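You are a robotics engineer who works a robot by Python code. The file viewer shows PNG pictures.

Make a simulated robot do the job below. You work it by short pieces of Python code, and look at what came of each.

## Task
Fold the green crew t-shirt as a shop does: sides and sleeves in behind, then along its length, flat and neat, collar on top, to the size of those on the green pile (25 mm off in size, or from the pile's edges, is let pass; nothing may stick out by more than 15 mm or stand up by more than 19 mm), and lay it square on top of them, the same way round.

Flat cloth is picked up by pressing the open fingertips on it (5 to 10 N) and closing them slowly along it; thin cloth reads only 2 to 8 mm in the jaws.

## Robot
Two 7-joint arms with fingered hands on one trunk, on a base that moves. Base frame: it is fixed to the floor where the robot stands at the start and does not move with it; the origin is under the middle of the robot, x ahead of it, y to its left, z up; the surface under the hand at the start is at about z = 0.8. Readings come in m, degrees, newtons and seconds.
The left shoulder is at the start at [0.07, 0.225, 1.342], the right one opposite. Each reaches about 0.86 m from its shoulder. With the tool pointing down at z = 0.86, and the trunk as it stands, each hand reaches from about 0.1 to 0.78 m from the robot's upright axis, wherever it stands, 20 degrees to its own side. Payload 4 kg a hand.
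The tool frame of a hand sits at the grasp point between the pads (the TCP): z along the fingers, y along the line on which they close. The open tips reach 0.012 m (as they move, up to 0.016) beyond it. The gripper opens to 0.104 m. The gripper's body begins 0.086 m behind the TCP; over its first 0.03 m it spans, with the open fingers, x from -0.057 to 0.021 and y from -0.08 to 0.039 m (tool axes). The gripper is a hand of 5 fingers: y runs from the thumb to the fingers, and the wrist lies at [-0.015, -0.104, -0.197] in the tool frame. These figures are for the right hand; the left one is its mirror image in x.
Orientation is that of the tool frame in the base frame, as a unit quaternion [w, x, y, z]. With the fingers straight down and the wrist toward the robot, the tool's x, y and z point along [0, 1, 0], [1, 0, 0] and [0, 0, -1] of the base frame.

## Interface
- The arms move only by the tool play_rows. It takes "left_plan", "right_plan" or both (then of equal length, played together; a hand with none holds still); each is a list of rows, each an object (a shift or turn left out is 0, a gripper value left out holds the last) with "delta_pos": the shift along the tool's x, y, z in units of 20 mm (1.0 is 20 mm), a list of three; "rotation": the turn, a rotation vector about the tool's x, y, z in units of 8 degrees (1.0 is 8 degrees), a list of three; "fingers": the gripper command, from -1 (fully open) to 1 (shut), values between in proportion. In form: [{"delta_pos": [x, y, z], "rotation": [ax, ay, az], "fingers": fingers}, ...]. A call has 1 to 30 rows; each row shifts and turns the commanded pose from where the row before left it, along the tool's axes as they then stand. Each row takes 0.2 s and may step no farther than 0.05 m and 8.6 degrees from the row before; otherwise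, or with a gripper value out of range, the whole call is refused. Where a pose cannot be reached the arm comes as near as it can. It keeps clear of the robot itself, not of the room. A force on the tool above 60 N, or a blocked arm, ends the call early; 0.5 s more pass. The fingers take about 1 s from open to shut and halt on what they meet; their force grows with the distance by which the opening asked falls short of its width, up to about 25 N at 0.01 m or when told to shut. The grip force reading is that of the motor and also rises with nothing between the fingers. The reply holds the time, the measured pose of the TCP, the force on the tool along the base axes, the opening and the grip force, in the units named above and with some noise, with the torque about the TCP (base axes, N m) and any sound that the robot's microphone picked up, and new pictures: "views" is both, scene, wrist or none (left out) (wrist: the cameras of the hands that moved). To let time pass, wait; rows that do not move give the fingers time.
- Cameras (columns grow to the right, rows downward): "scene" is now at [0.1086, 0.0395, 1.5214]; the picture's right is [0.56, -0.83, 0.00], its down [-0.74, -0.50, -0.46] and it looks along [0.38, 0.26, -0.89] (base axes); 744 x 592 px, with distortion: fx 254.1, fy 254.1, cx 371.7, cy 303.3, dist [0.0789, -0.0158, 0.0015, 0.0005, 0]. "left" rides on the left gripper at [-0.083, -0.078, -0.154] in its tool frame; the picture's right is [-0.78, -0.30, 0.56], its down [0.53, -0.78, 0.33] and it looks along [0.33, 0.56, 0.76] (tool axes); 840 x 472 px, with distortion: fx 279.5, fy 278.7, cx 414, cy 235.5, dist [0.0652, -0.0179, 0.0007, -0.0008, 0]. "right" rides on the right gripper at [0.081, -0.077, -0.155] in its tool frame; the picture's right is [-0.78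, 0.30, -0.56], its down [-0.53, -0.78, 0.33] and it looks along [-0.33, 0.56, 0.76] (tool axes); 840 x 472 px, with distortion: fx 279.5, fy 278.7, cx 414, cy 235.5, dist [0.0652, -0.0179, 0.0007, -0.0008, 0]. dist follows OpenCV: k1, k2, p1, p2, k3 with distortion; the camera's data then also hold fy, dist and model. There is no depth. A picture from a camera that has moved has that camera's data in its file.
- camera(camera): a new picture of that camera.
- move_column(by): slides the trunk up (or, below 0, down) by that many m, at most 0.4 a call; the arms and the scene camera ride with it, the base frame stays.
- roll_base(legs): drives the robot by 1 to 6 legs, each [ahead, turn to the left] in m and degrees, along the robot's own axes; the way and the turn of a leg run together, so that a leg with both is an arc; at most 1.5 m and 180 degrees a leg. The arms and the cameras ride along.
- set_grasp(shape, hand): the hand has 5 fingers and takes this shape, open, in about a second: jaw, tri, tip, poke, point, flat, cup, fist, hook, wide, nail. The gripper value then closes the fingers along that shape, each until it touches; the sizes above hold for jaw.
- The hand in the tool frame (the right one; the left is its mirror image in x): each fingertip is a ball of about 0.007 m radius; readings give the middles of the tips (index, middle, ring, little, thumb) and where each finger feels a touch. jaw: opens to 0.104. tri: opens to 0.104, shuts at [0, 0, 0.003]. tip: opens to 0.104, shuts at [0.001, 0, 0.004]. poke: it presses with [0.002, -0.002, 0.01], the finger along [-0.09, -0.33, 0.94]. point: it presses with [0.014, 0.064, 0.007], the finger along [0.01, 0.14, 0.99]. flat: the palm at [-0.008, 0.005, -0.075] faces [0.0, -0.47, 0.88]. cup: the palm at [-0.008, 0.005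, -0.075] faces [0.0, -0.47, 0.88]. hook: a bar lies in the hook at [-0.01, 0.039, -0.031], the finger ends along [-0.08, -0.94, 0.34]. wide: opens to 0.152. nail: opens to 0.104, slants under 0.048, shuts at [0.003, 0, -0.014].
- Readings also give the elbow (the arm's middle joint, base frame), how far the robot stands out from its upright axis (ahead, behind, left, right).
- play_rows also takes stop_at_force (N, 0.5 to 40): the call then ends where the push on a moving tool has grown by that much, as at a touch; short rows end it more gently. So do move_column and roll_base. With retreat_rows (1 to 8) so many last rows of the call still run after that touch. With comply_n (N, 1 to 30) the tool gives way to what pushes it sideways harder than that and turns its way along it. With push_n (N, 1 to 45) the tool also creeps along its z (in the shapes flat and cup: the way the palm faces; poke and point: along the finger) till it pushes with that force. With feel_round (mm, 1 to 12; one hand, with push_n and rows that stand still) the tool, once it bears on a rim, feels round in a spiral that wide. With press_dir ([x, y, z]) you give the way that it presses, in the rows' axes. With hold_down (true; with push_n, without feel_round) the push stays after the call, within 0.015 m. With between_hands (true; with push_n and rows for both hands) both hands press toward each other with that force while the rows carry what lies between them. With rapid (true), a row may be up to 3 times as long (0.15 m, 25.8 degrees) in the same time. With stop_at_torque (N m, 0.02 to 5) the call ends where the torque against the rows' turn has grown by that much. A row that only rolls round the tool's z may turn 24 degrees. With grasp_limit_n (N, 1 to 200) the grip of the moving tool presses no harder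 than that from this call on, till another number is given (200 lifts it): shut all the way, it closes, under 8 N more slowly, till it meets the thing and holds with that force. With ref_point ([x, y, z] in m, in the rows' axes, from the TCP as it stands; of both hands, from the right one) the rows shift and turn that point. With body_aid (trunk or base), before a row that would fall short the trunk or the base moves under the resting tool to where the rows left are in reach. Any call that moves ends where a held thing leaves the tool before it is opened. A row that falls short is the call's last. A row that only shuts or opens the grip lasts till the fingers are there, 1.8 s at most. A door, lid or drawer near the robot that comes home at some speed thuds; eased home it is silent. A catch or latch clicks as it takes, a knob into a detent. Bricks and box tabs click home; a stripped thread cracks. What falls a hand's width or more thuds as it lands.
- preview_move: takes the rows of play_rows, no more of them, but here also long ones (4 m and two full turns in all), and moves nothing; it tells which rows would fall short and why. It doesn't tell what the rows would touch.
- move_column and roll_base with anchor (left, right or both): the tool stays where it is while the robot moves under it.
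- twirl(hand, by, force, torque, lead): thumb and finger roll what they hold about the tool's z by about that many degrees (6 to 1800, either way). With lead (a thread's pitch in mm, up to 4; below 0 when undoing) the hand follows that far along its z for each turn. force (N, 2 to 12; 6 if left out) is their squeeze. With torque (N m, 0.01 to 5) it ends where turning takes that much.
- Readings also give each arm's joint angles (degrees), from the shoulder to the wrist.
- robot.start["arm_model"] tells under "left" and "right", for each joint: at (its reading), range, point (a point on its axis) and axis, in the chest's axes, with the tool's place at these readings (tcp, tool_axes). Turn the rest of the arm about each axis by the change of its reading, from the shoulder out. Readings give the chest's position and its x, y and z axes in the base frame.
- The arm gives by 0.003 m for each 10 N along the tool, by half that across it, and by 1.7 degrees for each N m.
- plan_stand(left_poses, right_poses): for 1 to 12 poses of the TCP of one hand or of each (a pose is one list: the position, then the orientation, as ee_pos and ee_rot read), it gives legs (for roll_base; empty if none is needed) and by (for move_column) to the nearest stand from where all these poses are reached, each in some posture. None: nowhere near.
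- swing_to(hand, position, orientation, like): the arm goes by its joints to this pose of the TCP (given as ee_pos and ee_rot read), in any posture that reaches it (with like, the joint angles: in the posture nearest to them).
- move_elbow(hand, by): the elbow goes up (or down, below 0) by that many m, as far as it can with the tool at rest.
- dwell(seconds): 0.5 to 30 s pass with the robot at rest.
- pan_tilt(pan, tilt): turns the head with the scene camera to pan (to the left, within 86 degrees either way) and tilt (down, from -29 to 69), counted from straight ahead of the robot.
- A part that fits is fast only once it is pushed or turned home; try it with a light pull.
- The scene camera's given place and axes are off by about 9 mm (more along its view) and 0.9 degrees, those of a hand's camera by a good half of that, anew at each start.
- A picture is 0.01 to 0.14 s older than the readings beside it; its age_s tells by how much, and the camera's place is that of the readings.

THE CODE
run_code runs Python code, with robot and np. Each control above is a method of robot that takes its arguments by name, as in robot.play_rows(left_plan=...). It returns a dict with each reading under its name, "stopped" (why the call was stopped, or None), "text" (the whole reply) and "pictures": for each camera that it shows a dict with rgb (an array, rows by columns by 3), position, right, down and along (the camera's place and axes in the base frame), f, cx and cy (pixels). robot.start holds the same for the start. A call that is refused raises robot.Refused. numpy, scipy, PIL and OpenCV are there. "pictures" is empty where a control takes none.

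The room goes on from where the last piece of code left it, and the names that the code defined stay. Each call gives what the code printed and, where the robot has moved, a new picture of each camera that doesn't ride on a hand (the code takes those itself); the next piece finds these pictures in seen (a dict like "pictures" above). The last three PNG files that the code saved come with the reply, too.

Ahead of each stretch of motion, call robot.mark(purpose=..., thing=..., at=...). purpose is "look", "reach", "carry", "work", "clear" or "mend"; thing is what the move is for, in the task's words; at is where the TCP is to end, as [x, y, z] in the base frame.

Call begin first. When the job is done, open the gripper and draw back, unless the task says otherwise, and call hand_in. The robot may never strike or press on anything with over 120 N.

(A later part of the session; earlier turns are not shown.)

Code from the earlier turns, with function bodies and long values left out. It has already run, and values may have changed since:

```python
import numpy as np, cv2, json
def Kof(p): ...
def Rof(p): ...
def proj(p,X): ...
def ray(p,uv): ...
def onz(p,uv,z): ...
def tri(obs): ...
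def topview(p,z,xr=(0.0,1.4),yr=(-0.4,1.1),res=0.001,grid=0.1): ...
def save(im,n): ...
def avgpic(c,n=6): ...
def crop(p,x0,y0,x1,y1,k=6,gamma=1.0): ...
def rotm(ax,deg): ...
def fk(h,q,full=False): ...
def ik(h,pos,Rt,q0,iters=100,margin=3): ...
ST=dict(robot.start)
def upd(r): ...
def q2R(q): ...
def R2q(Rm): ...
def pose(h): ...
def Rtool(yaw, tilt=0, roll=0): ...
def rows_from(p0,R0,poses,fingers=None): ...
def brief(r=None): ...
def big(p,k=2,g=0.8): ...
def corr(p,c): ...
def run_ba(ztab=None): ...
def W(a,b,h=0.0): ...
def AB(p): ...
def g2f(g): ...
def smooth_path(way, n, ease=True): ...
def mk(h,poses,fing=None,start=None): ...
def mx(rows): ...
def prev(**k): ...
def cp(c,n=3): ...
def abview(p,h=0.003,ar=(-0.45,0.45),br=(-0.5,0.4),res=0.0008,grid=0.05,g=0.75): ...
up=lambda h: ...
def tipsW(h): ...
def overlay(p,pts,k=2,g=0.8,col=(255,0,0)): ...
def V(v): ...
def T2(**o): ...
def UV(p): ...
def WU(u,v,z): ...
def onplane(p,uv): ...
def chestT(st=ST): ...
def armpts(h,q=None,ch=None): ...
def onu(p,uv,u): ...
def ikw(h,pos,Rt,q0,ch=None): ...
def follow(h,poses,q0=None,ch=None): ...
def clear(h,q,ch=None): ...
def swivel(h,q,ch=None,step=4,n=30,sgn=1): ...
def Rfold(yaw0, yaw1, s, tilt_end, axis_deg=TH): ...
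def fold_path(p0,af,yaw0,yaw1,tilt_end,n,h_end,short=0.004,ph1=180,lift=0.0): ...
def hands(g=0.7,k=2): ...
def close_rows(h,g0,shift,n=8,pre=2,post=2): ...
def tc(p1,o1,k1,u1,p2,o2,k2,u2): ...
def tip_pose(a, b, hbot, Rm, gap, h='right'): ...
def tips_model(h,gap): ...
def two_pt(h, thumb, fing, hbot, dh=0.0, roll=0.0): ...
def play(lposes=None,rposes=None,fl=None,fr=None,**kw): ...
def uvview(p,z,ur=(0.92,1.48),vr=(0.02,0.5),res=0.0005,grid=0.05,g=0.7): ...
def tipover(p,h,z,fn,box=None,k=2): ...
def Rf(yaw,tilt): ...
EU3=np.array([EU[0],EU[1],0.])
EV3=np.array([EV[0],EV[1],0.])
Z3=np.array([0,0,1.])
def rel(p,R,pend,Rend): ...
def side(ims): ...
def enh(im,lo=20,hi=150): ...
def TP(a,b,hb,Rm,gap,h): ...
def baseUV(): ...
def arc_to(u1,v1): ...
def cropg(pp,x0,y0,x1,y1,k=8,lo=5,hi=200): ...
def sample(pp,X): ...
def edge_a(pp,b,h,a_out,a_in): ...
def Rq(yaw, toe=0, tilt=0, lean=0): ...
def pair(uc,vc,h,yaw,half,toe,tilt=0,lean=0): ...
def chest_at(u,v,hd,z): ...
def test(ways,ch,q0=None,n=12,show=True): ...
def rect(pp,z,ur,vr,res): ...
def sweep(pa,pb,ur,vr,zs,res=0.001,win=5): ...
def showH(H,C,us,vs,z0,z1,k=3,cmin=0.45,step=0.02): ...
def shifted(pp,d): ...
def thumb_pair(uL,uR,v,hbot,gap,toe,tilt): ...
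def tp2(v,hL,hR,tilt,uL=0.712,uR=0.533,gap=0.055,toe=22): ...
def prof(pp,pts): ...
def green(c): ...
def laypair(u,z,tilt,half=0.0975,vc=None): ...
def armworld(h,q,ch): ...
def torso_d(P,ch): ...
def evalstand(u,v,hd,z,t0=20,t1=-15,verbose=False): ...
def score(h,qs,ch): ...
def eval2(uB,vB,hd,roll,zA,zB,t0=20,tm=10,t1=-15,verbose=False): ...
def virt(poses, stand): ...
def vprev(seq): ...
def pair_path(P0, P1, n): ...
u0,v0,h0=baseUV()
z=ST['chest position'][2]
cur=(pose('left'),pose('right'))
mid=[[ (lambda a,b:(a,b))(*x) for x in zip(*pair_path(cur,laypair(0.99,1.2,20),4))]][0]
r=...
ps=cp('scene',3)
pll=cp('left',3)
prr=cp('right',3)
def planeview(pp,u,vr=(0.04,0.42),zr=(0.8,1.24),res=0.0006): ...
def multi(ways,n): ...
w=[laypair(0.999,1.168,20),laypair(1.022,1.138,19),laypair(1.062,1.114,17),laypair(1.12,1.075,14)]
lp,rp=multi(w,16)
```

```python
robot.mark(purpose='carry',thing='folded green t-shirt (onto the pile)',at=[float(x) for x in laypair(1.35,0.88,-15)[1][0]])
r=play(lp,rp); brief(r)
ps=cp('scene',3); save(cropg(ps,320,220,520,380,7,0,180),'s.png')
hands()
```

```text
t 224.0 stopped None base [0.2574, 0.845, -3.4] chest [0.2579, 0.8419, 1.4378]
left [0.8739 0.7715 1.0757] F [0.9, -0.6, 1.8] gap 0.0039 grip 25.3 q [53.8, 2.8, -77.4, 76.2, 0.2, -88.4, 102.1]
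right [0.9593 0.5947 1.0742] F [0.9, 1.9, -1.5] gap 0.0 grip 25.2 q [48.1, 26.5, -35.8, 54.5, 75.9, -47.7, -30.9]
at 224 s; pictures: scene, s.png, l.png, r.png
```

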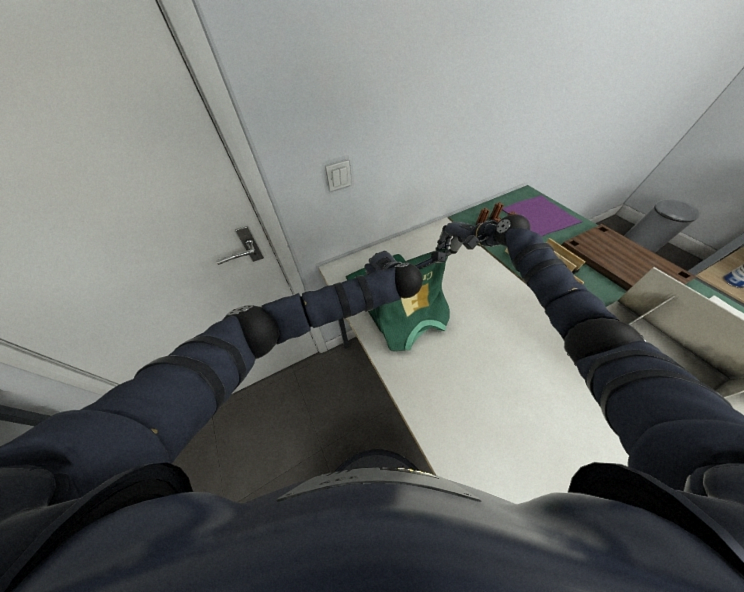

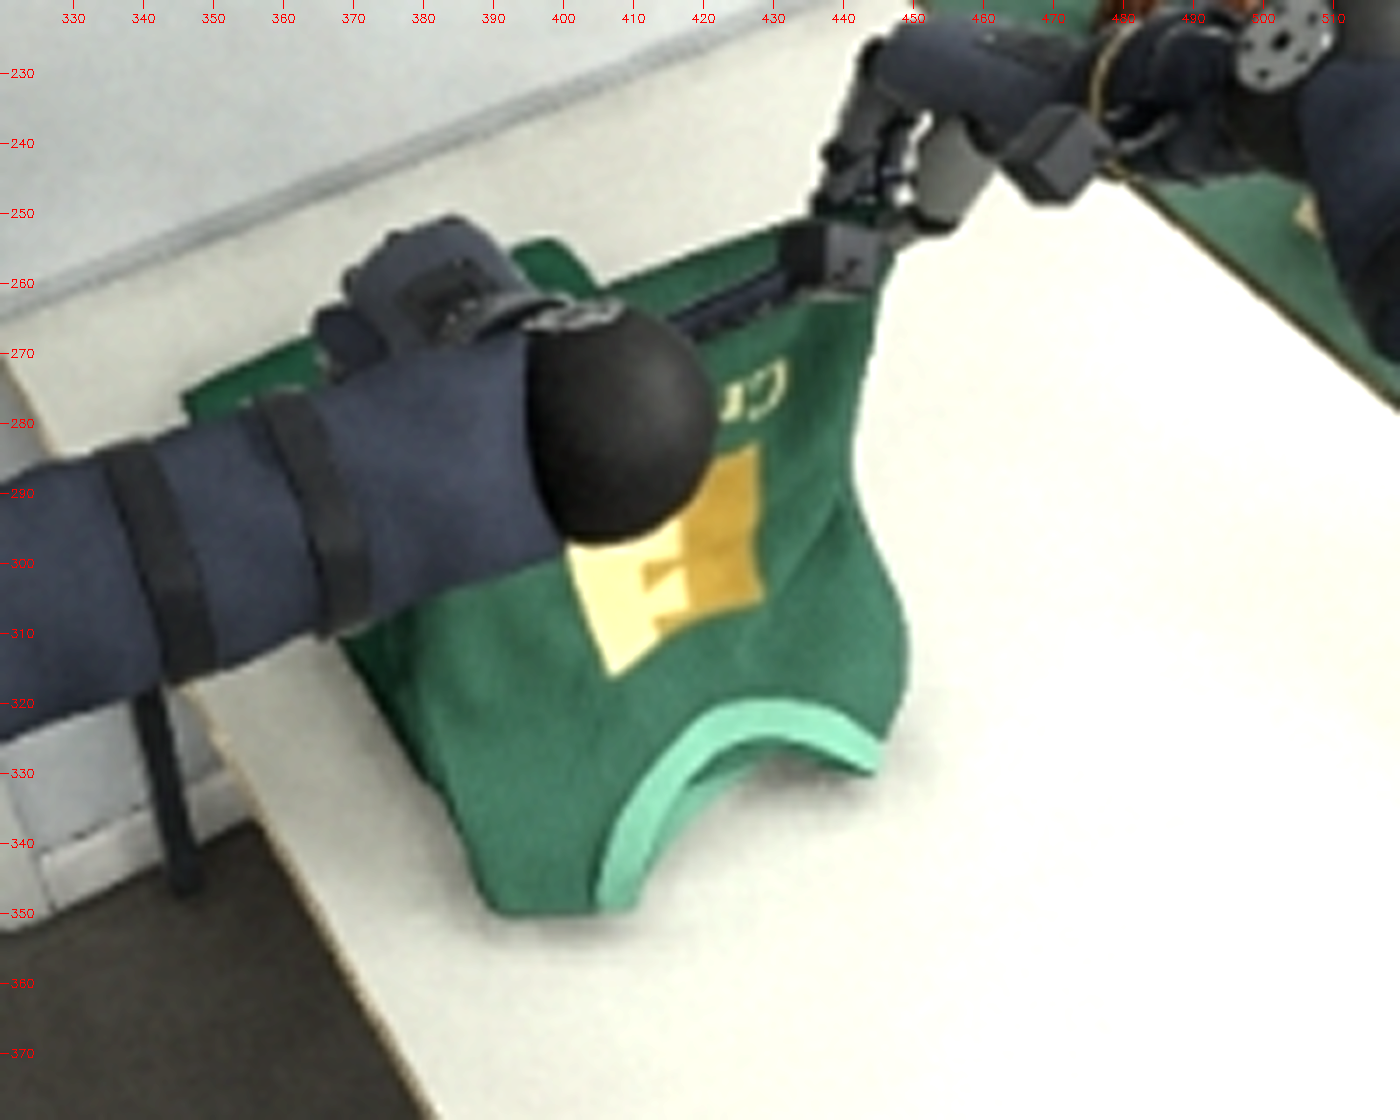

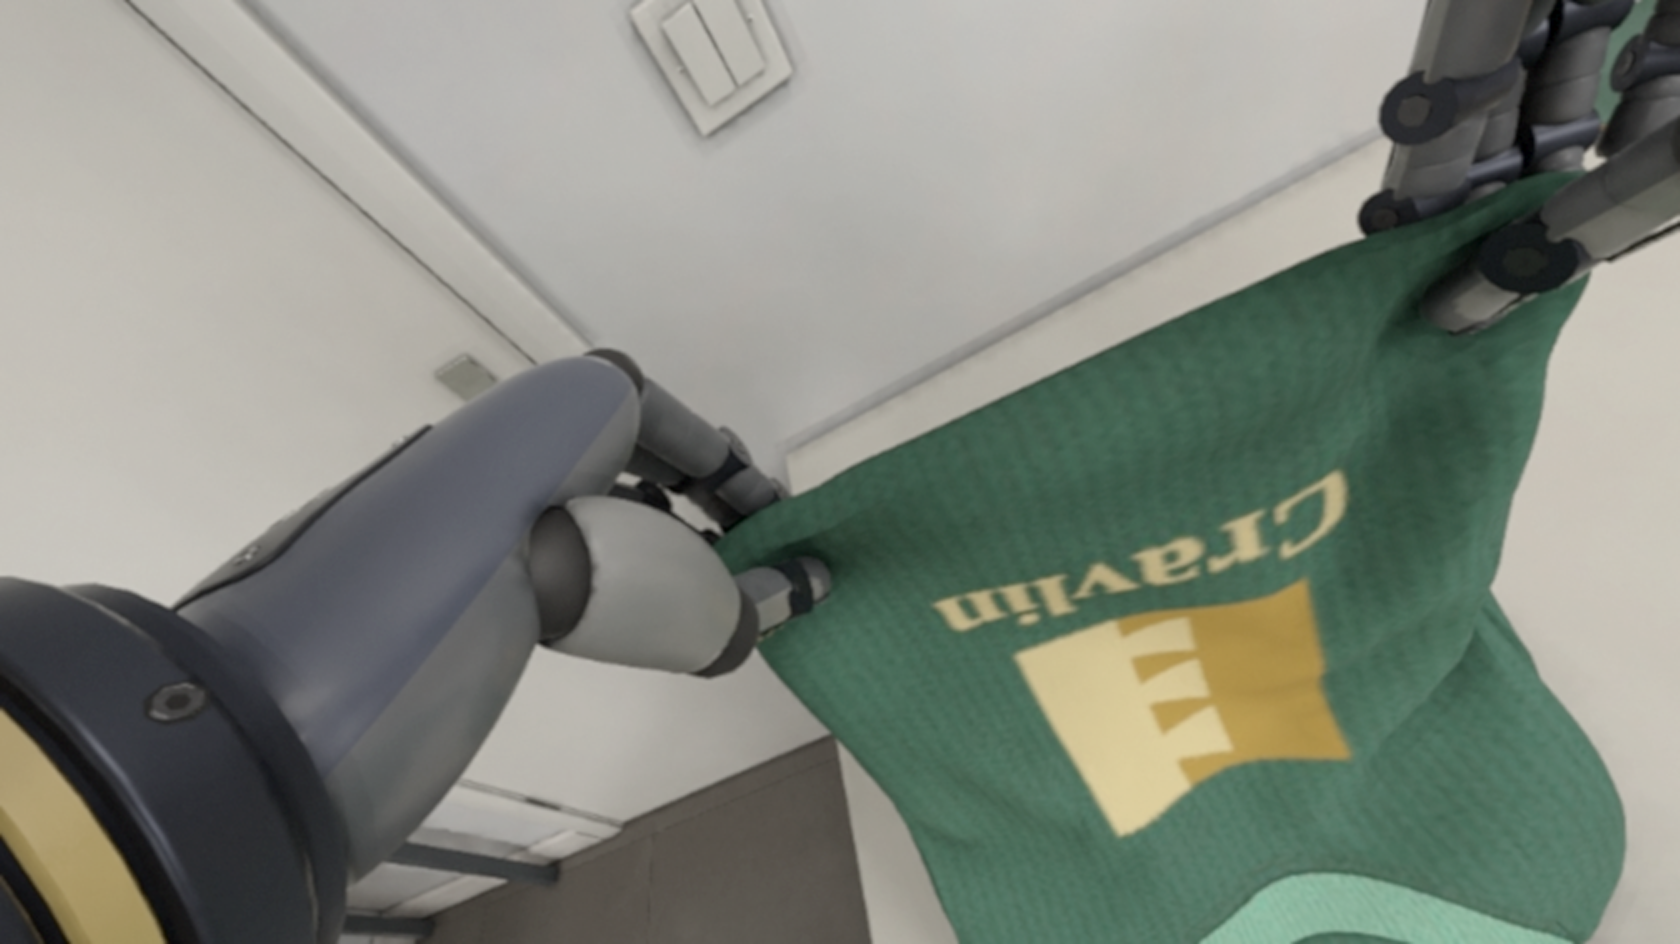

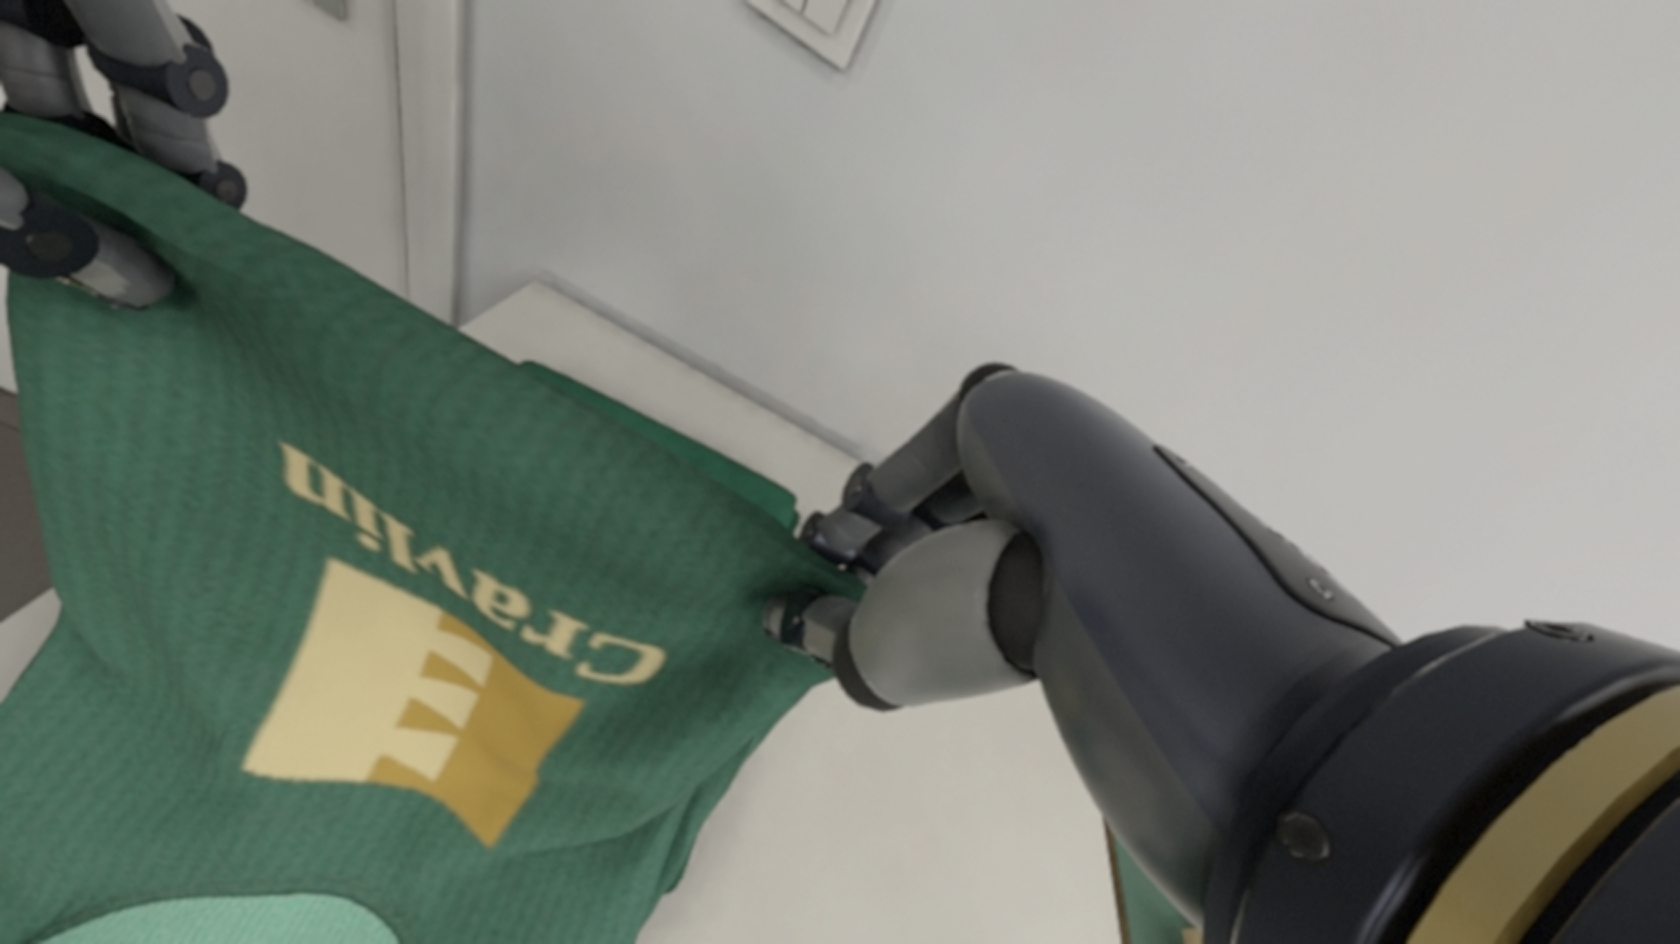

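```python
save(uvview(ps,0.835,ur=(0.9,1.45),vr=(0.0,0.46),res=0.0006),'uv.png')
print(np.round(UV(np.array(ps['position'])),3))
u0,v0,h0=baseUV(); z=ST['chest position'][2]; cur=(pose('left'),pose('right'))
for tgt in [(0.85,0.56),(0.83,0.56),(0.86,0.58)]:
    L_,t_,h_=arc_to(*tgt); print(tgt,L_,t_,h_)
    midS=((u0+tgt[0])/2,(v0+tgt[1])/2-0.005,(h0+h_)/2,z)
    print(vprev([(midS,[cur]),((tgt[0],tgt[1],h_,z),[cur,laypair(1.18,1.03,6),laypair(1.24,0.98,-2)]),((tgt[0],tgt[1],h_,z-0.1),[laypair(1.24,0.98,-2),laypair(1.30,0.925,-10),laypair(1.35,0.89,-20),laypair(1.38,0.885,-28)])]))
    print(vprev([(midS,[cur]),((tgt[0],tgt[1],h_,z),[cur,laypair(1.18,1.03,6),laypair(1.24,0.98,-2),laypair(1.30,0.925,-10),laypair(1.35,0.89,-20),laypair(1.38,0.885,-28)])]))
```

```text
[0.692 0.594 1.643]
(0.85, 0.56) 0.27525591205797795 16.67839606366624 -11.921603936333756
left hand would fall short: row 2 (row 2: the arm would meet the robot's body; short by 0.027 m and 1.0 degrees; another posture of the arm reaches the last pose; with body_aid the robot looks for a place from which the rows are in reach)

left hand would fall short: row 2, 7 (row 2: the arm would meet the robot's body; short by 0.027 m and 1.0 degrees; the last pose is in reach with the trunk moved by -0.15 m; with body_aid the robot looks for a place from which the rows are in reach)
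right hand would fall short: row 7 (row 7: the arm is stretched; short by 0.008 m and 2.0 degrees; the last pose is in reach with the trunk moved by -0.15 m; with body_aid the robot looks for a place from which the rows are in reach)

(0.83, 0.56) 0.25621513464304596 13.57317964372072 -15.026820356279277
every row is in reach

left hand would fall short: row 7 (row 7: the arm would meet the robot's body; short by 0.012 m and 3.0 degrees; the last pose is in reach with the trunk moved by -0.15 m; with body_aid the robot looks for a place from which the rows are in reach)
right hand would fall short: row 7 (row 7: the arm is stretched; short by 0.026 m and 7.0 degrees; the last pose is in reach with the trunk moved by -0.1 m; with body_aid the robot looks for a place from which the rows are in reach)

(0.86, 0.58) 0.2800024457733383 25.861712646859758 -2.7382873531402403
left hand would fall short: row 2, 3, 4, 7, 8 (row 2: the arm would meet the robot's body; short by 0.108 m and 7.0 degrees; the last pose is in reach with the trunk moved by -0.15 m; with body_aid the robot looks for a place from which the rows are in reach)

left hand would fall short: row 2, 3, 4, 5, 6, 7 (row 2: the arm would meet the robot's body; short by 0.108 m and 7.0 degrees; the last pose is in reach with the trunk moved by -0.25 m; with body_aid the robot looks for a place from which the rows are in reach)
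at 224 s; pictures: scene, uv.png
```

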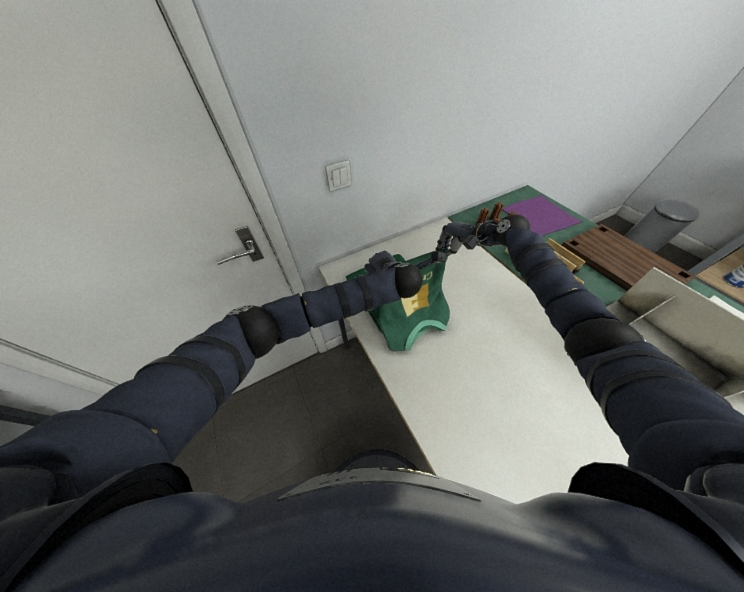

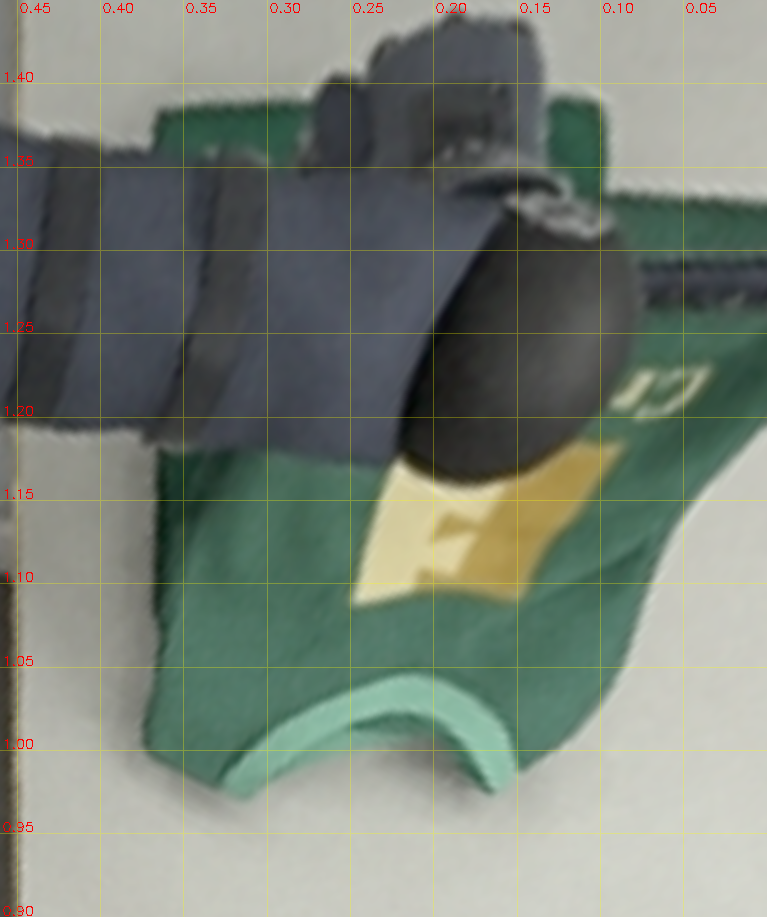

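```python
L_,t_,h_=arc_to(0.83,0.56)
r=robot.roll_base(legs=[[L_,t_]],anchor='both'); upd(r); brief(r); print(baseUV()); print(r['text'][:400])
for h in ['left','right']: print(h,np.round(UV(pose(h)[0]),4))
ps=cp('scene',3); save(big(ps,2),'s.png')
hands()
```

```text
t 230.2 stopped None base [0.5116, 0.8572, 10.6] chest [0.5103, 0.857, 1.4377]
left [0.8707 0.7717 1.0755] F [1.5, -1.0, 0.1] gap 0.0039 grip 25.4 q [34.2, -8.4, -93.4, 102.7, -18.6, -115.0, 103.2]
right [0.9564 0.5946 1.0742] F [1.4, 1.4, -1.5] gap 0.0 grip 24.5 q [-54.8, 74.4, 18.9, 121.6, 56.4, -12.9, 18.5]
(np.float64(0.827887528771196), np.float64(0.5577890638091807), -14.6)
time_s: 230.2
left_ee_pos: [0.8707, 0.7717, 1.0755]
left_ee_rot: [0.144, 0.531, 0.833, 0.053]
left_wrist_force: [1.5, -1.0, 0.1]
left_ft_torque: [0.3, 0.34, -0.01]
left_finger_gap: 0.0039
left_gripper_force: 25.4
left_shape: jaw
left_fingertips: [[-0.0014, 0.0113, 0.0039], [0.011, 0.0092, 0.0042], [0.0269, 0.0038, -0.0002], [0.0418, 0.0057, -0.012], [-0.0013, -0.0068, 0.002]]
left_joint angles: [3
left [1.1164 0.3275 1.0755]
right [1.1185 0.1308 1.0742]
at 230 s; pictures: scene, s.png, l.png, r.png
```

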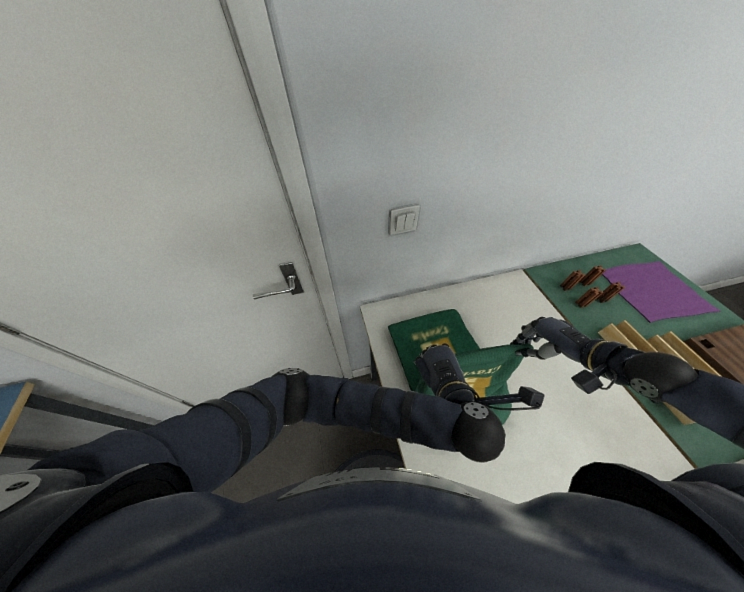

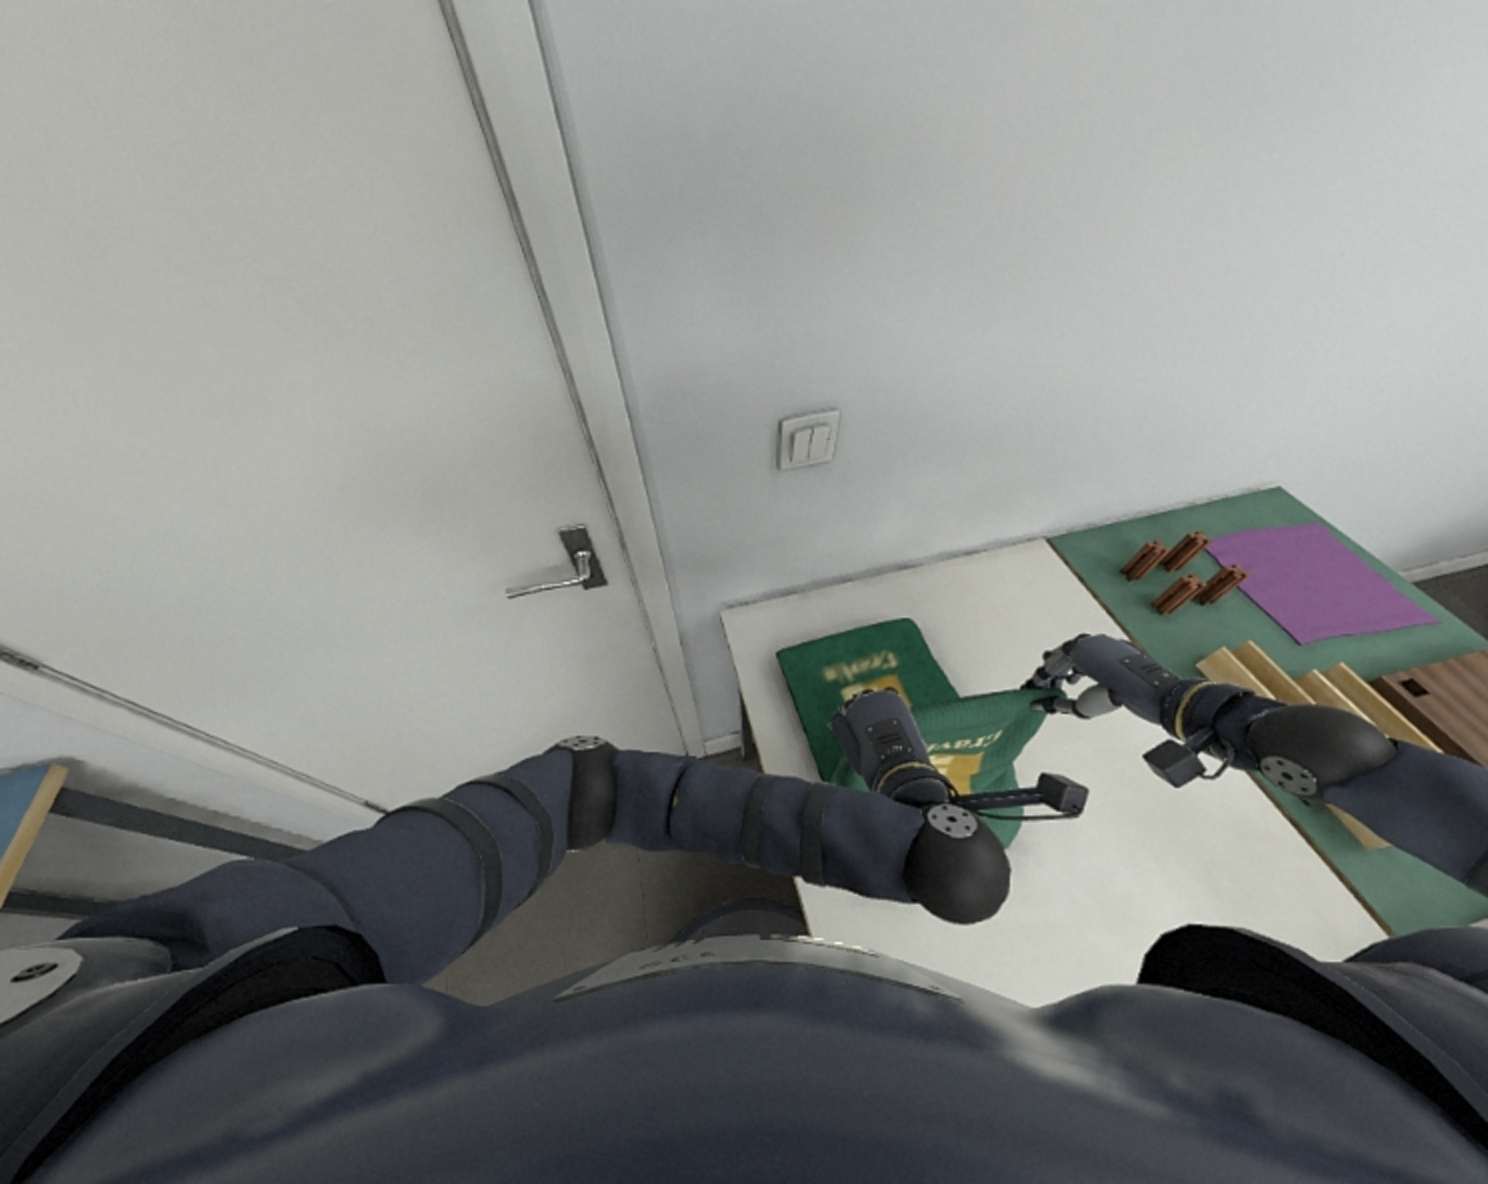

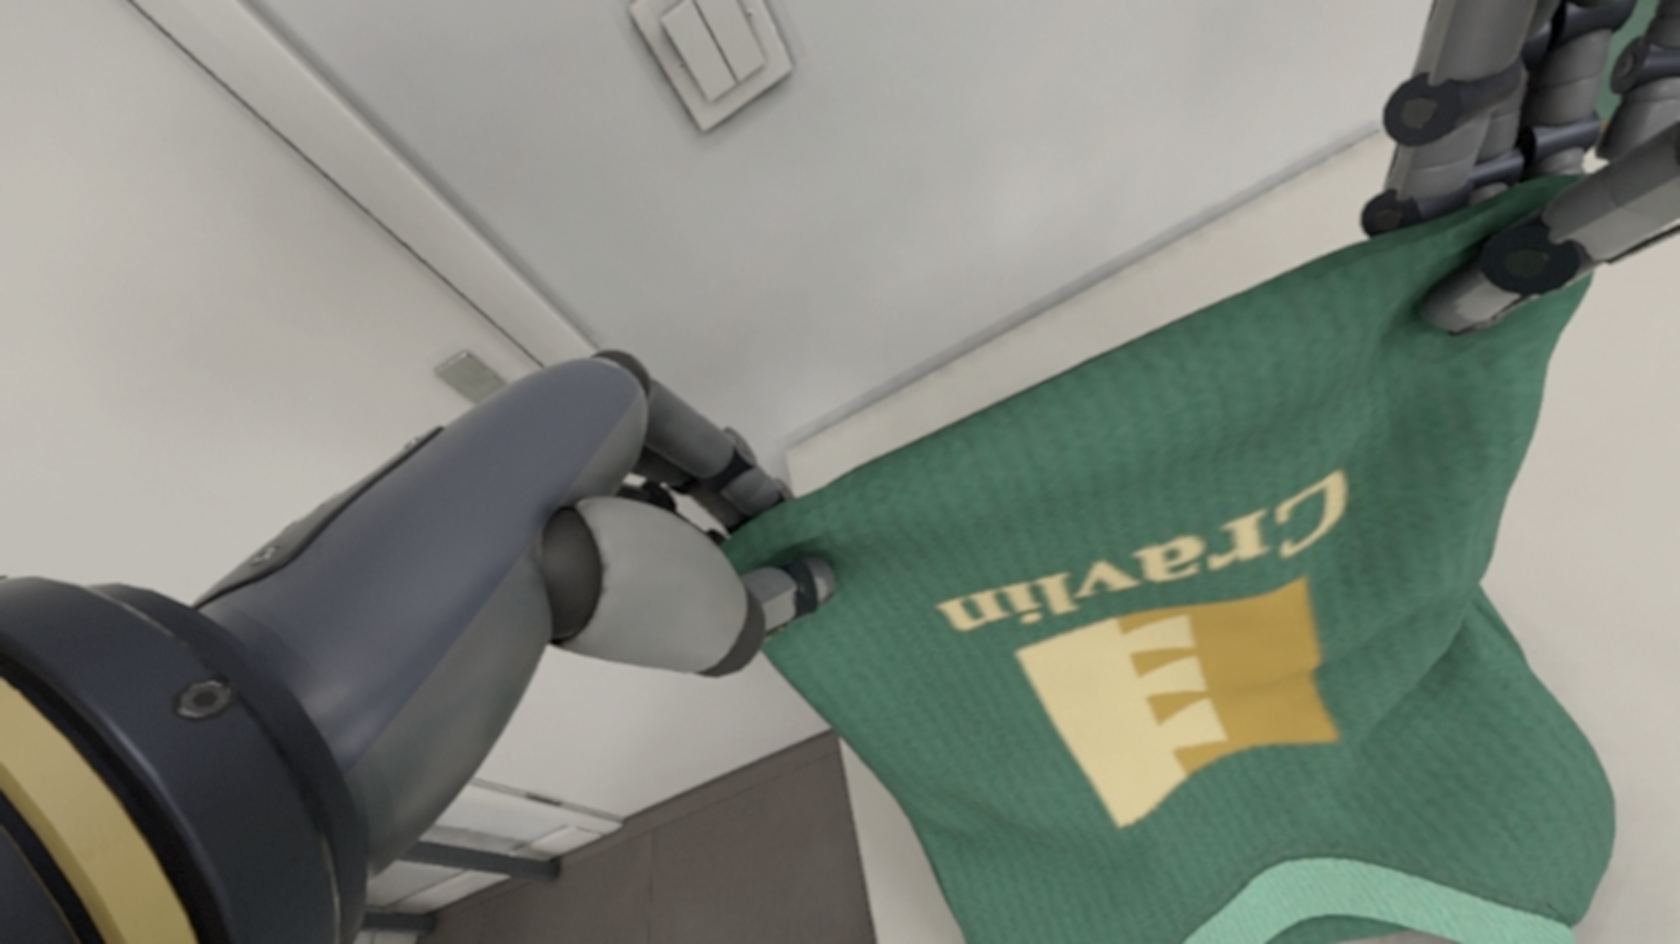

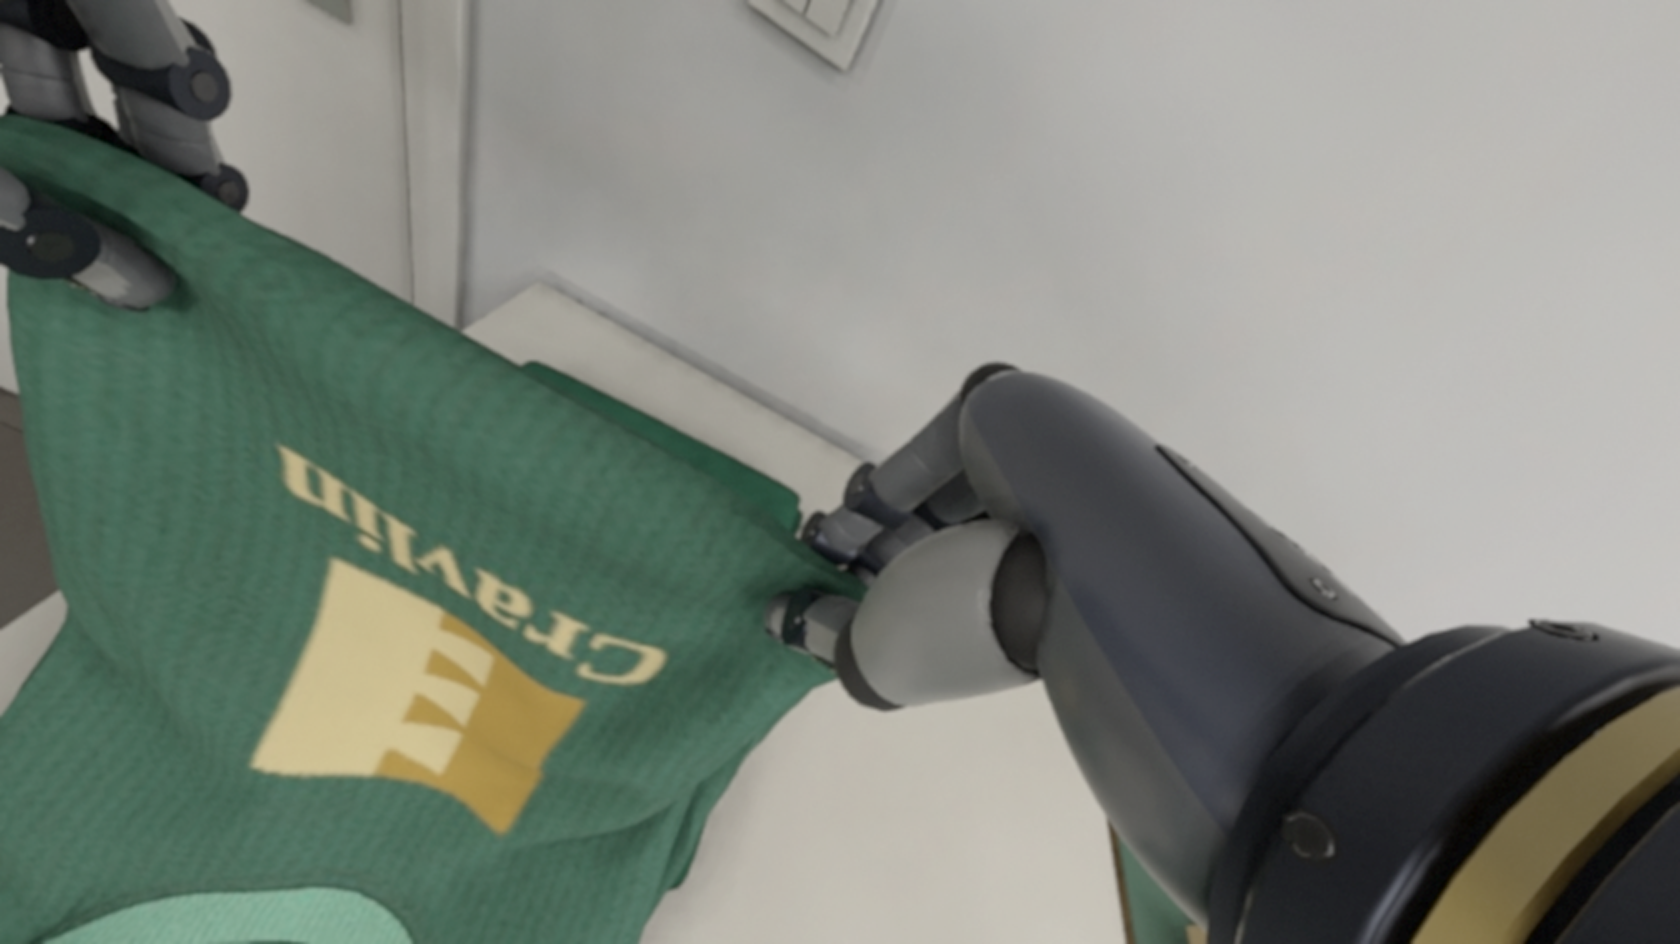

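```python
w=[laypair(1.18,1.026,7),laypair(1.24,0.976,-2),laypair(1.30,0.926,-12)]
lp,rp=multi(w,17)
t=robot.preview_move(left_plan=mk('left',lp),right_plan=mk('right',rp))['text']; print(t[:300])
if t.startswith('every row'):
    r=play(lp,rp); brief(r)
    for h in ['left','right']: print(h,np.round(UV(pose(h)[0]),4))
    ps=cp('scene',5); pll=cp('left',3); prr=cp('right',3)
    save(side([uvview(x,0.85,ur=(0.95,1.45),vr=(0.03,0.43),res=0.0008) for x in (ps,pll,prr)]),'uv.png')
    save(big(pll,2,0.7),'l.png'); save(big(prr,2,0.7),'r.png')
```

```text
every row is in reach
left fingertips at the last pose, as now bent (base frame): [[1.045, 0.852, 0.92], [1.037, 0.861, 0.918], [1.026, 0.874, 0.92], [1.022, 0.891, 0.928], [1.029, 0.845, 0.926]]
right fingertips at the last pose, as now bent (base frame): [[1.121, 0.682, 0.922], [1.126, 0.664, 0.91
t 234.2 stopped None base [0.5116, 0.8572, 10.6] chest [0.51, 0.8572, 1.4375]
left [1.0347 0.8494 0.9265] F [0.6, -1.9, 2.1] gap 0.0039 grip 24.7 q [40.0, -1.6, -72.3, 65.2, 13.5, -69.7, 88.6]
right [1.1205 0.6748 0.9265] F [0.6, 0.5, -0.9] gap 0.0 grip 25.1 q [31.7, 36.1, -39.5, 65.5, 59.6, -53.8, -3.4]
left [1.2979 0.328  0.9265]
right [1.3012 0.1335 0.9265]
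at 235 s; pictures: scene, uv.png, l.png, r.png
```

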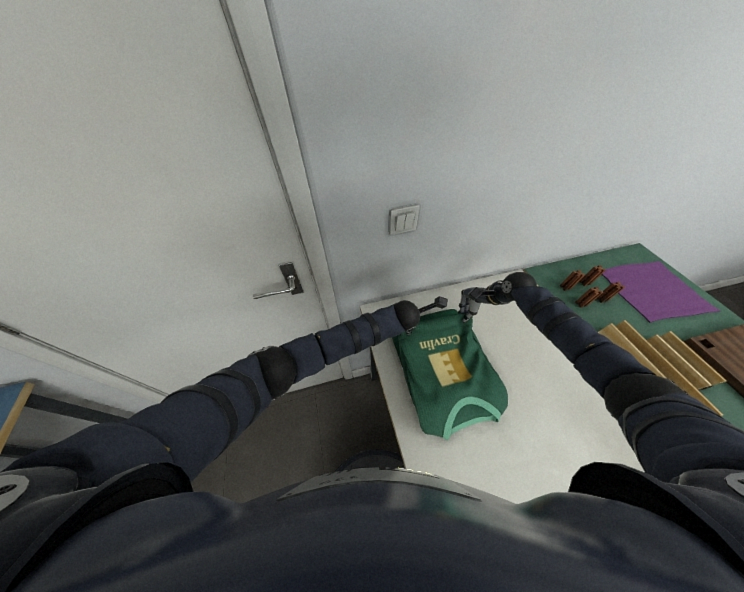

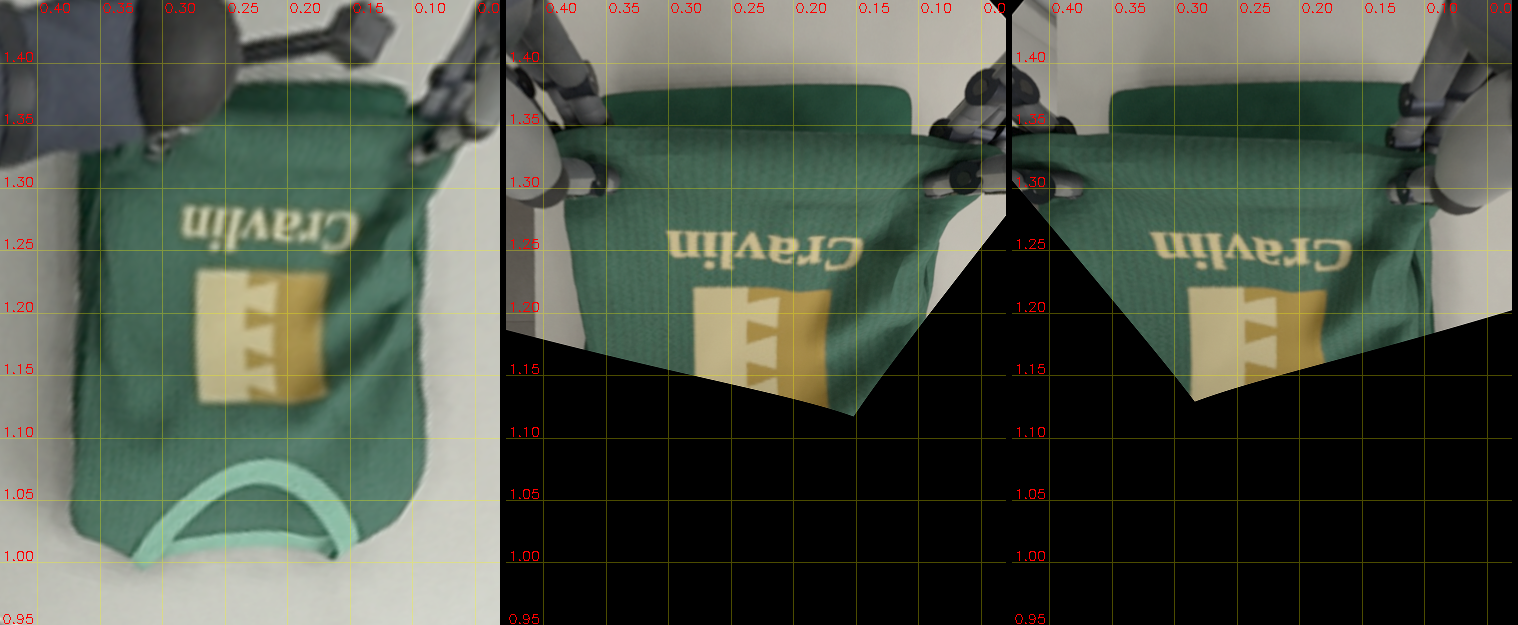

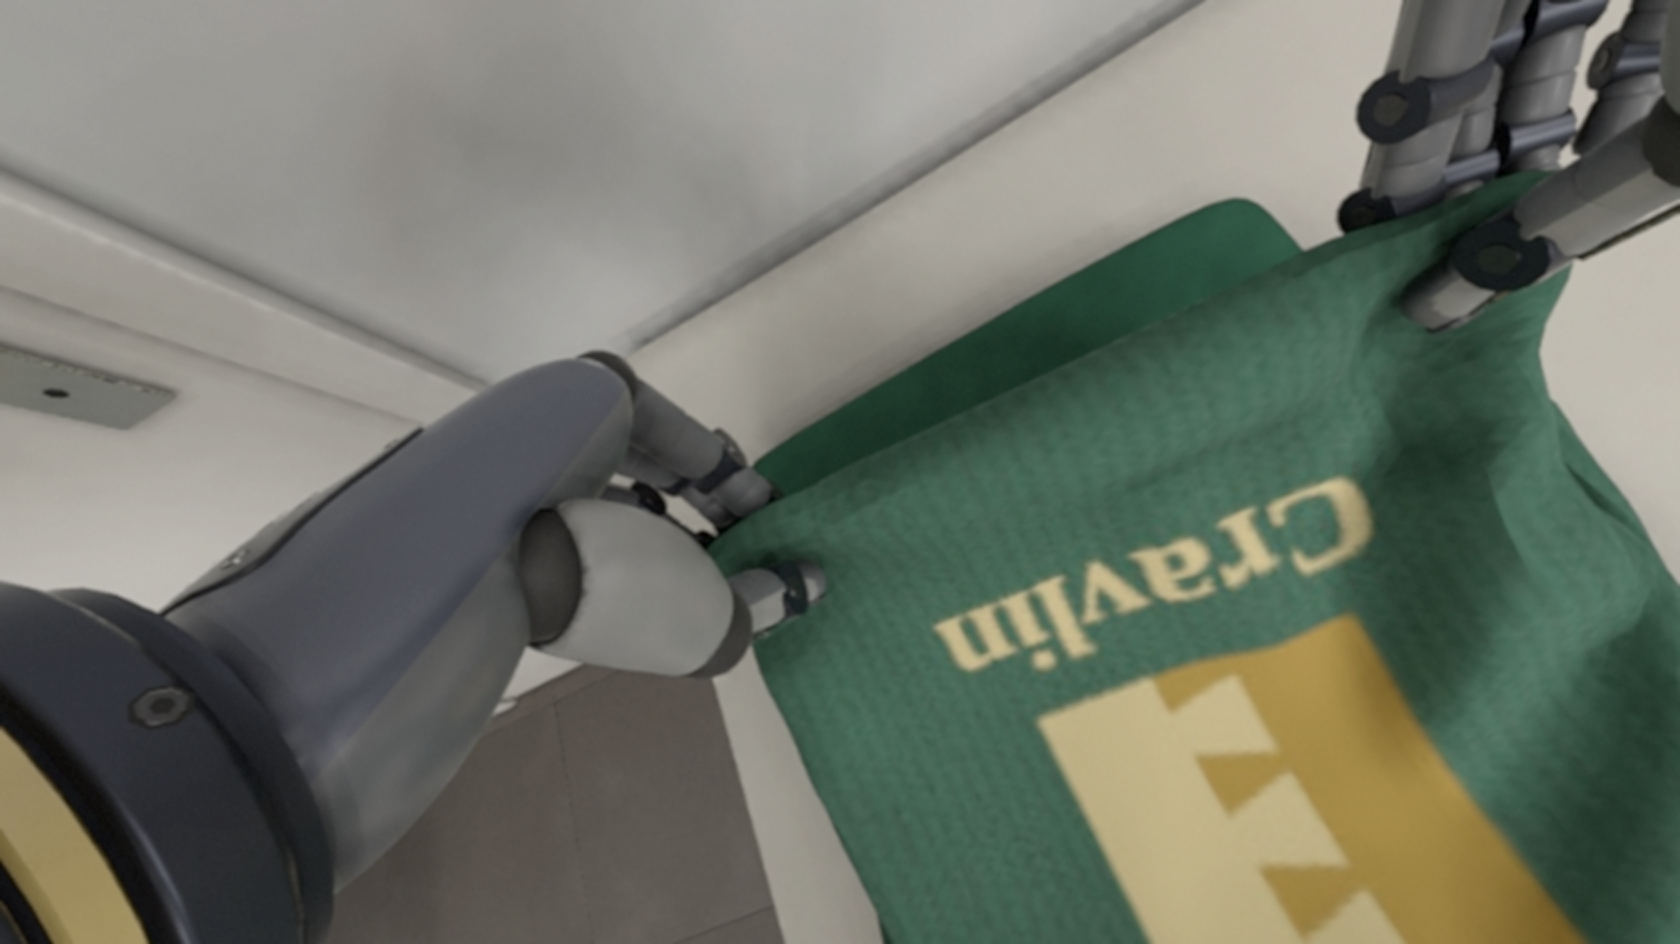

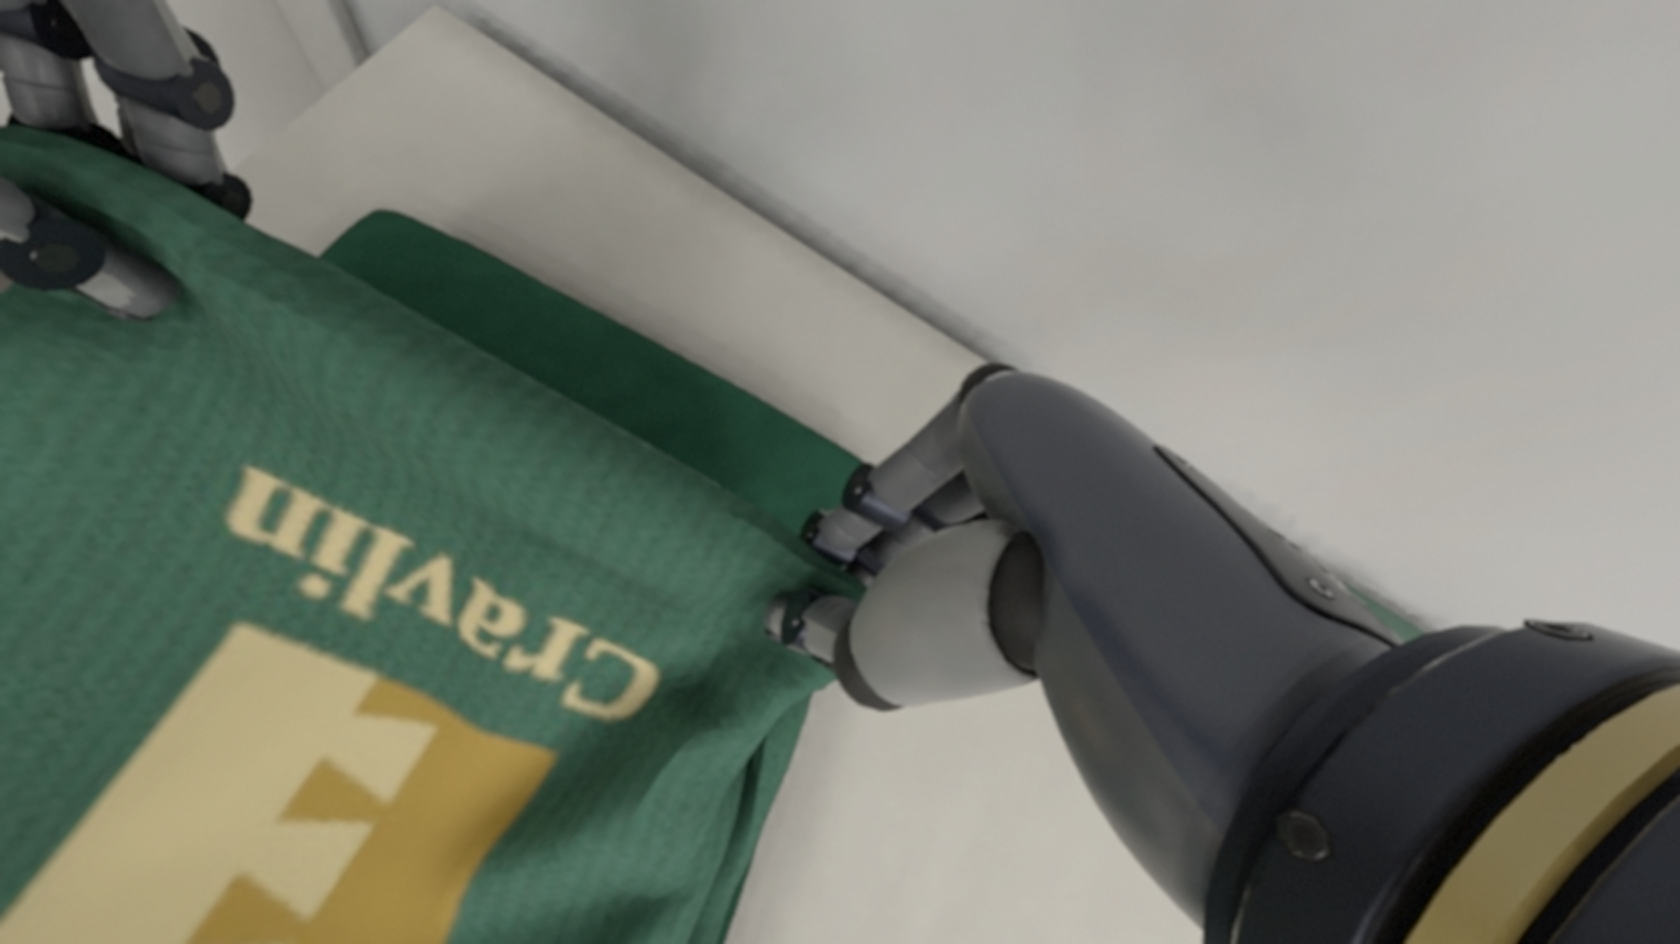

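```python
w=[laypair(1.332,0.903,-18),laypair(1.353,0.887,-24)]
lp,rp=multi(w,9)
t=robot.preview_move(left_plan=mk('left',lp),right_plan=mk('right',rp))['text']; print(t[:400])
if t.startswith('every row'):
    r=play(lp,rp); brief(r)
    for h in ['left','right']: print(h,np.round(UV(pose(h)[0]),4))
    ps=cp('scene',7); pll=cp('left',3); prr=cp('right',3)
    save(side([uvview(x,0.86,ur=(0.95,1.45),vr=(0.03,0.43),res=0.0008) for x in (ps,pll,prr)]),'uv.png')
    save(cropg(ps,370,280,530,450,7,0,200),'s.png'); save(big(prr,2,0.7),'r.png')
```

```text
right hand would fall short: row 9 (row 9: the arm is stretched; short by 0.004 m and 1.0 degrees; the last pose is in reach with the trunk moved by -0.15 m; with body_aid the robot looks for a place from which the rows are in reach)
left fingertips at the last pose, as now bent (base frame): [[1.091, 0.875, 0.878], [1.083, 0.884, 0.877], [1.072, 0.897, 0.88], [1.07, 0.915, 0.887], [1.077, 0.868,
at 235 s; pictures: scene
```

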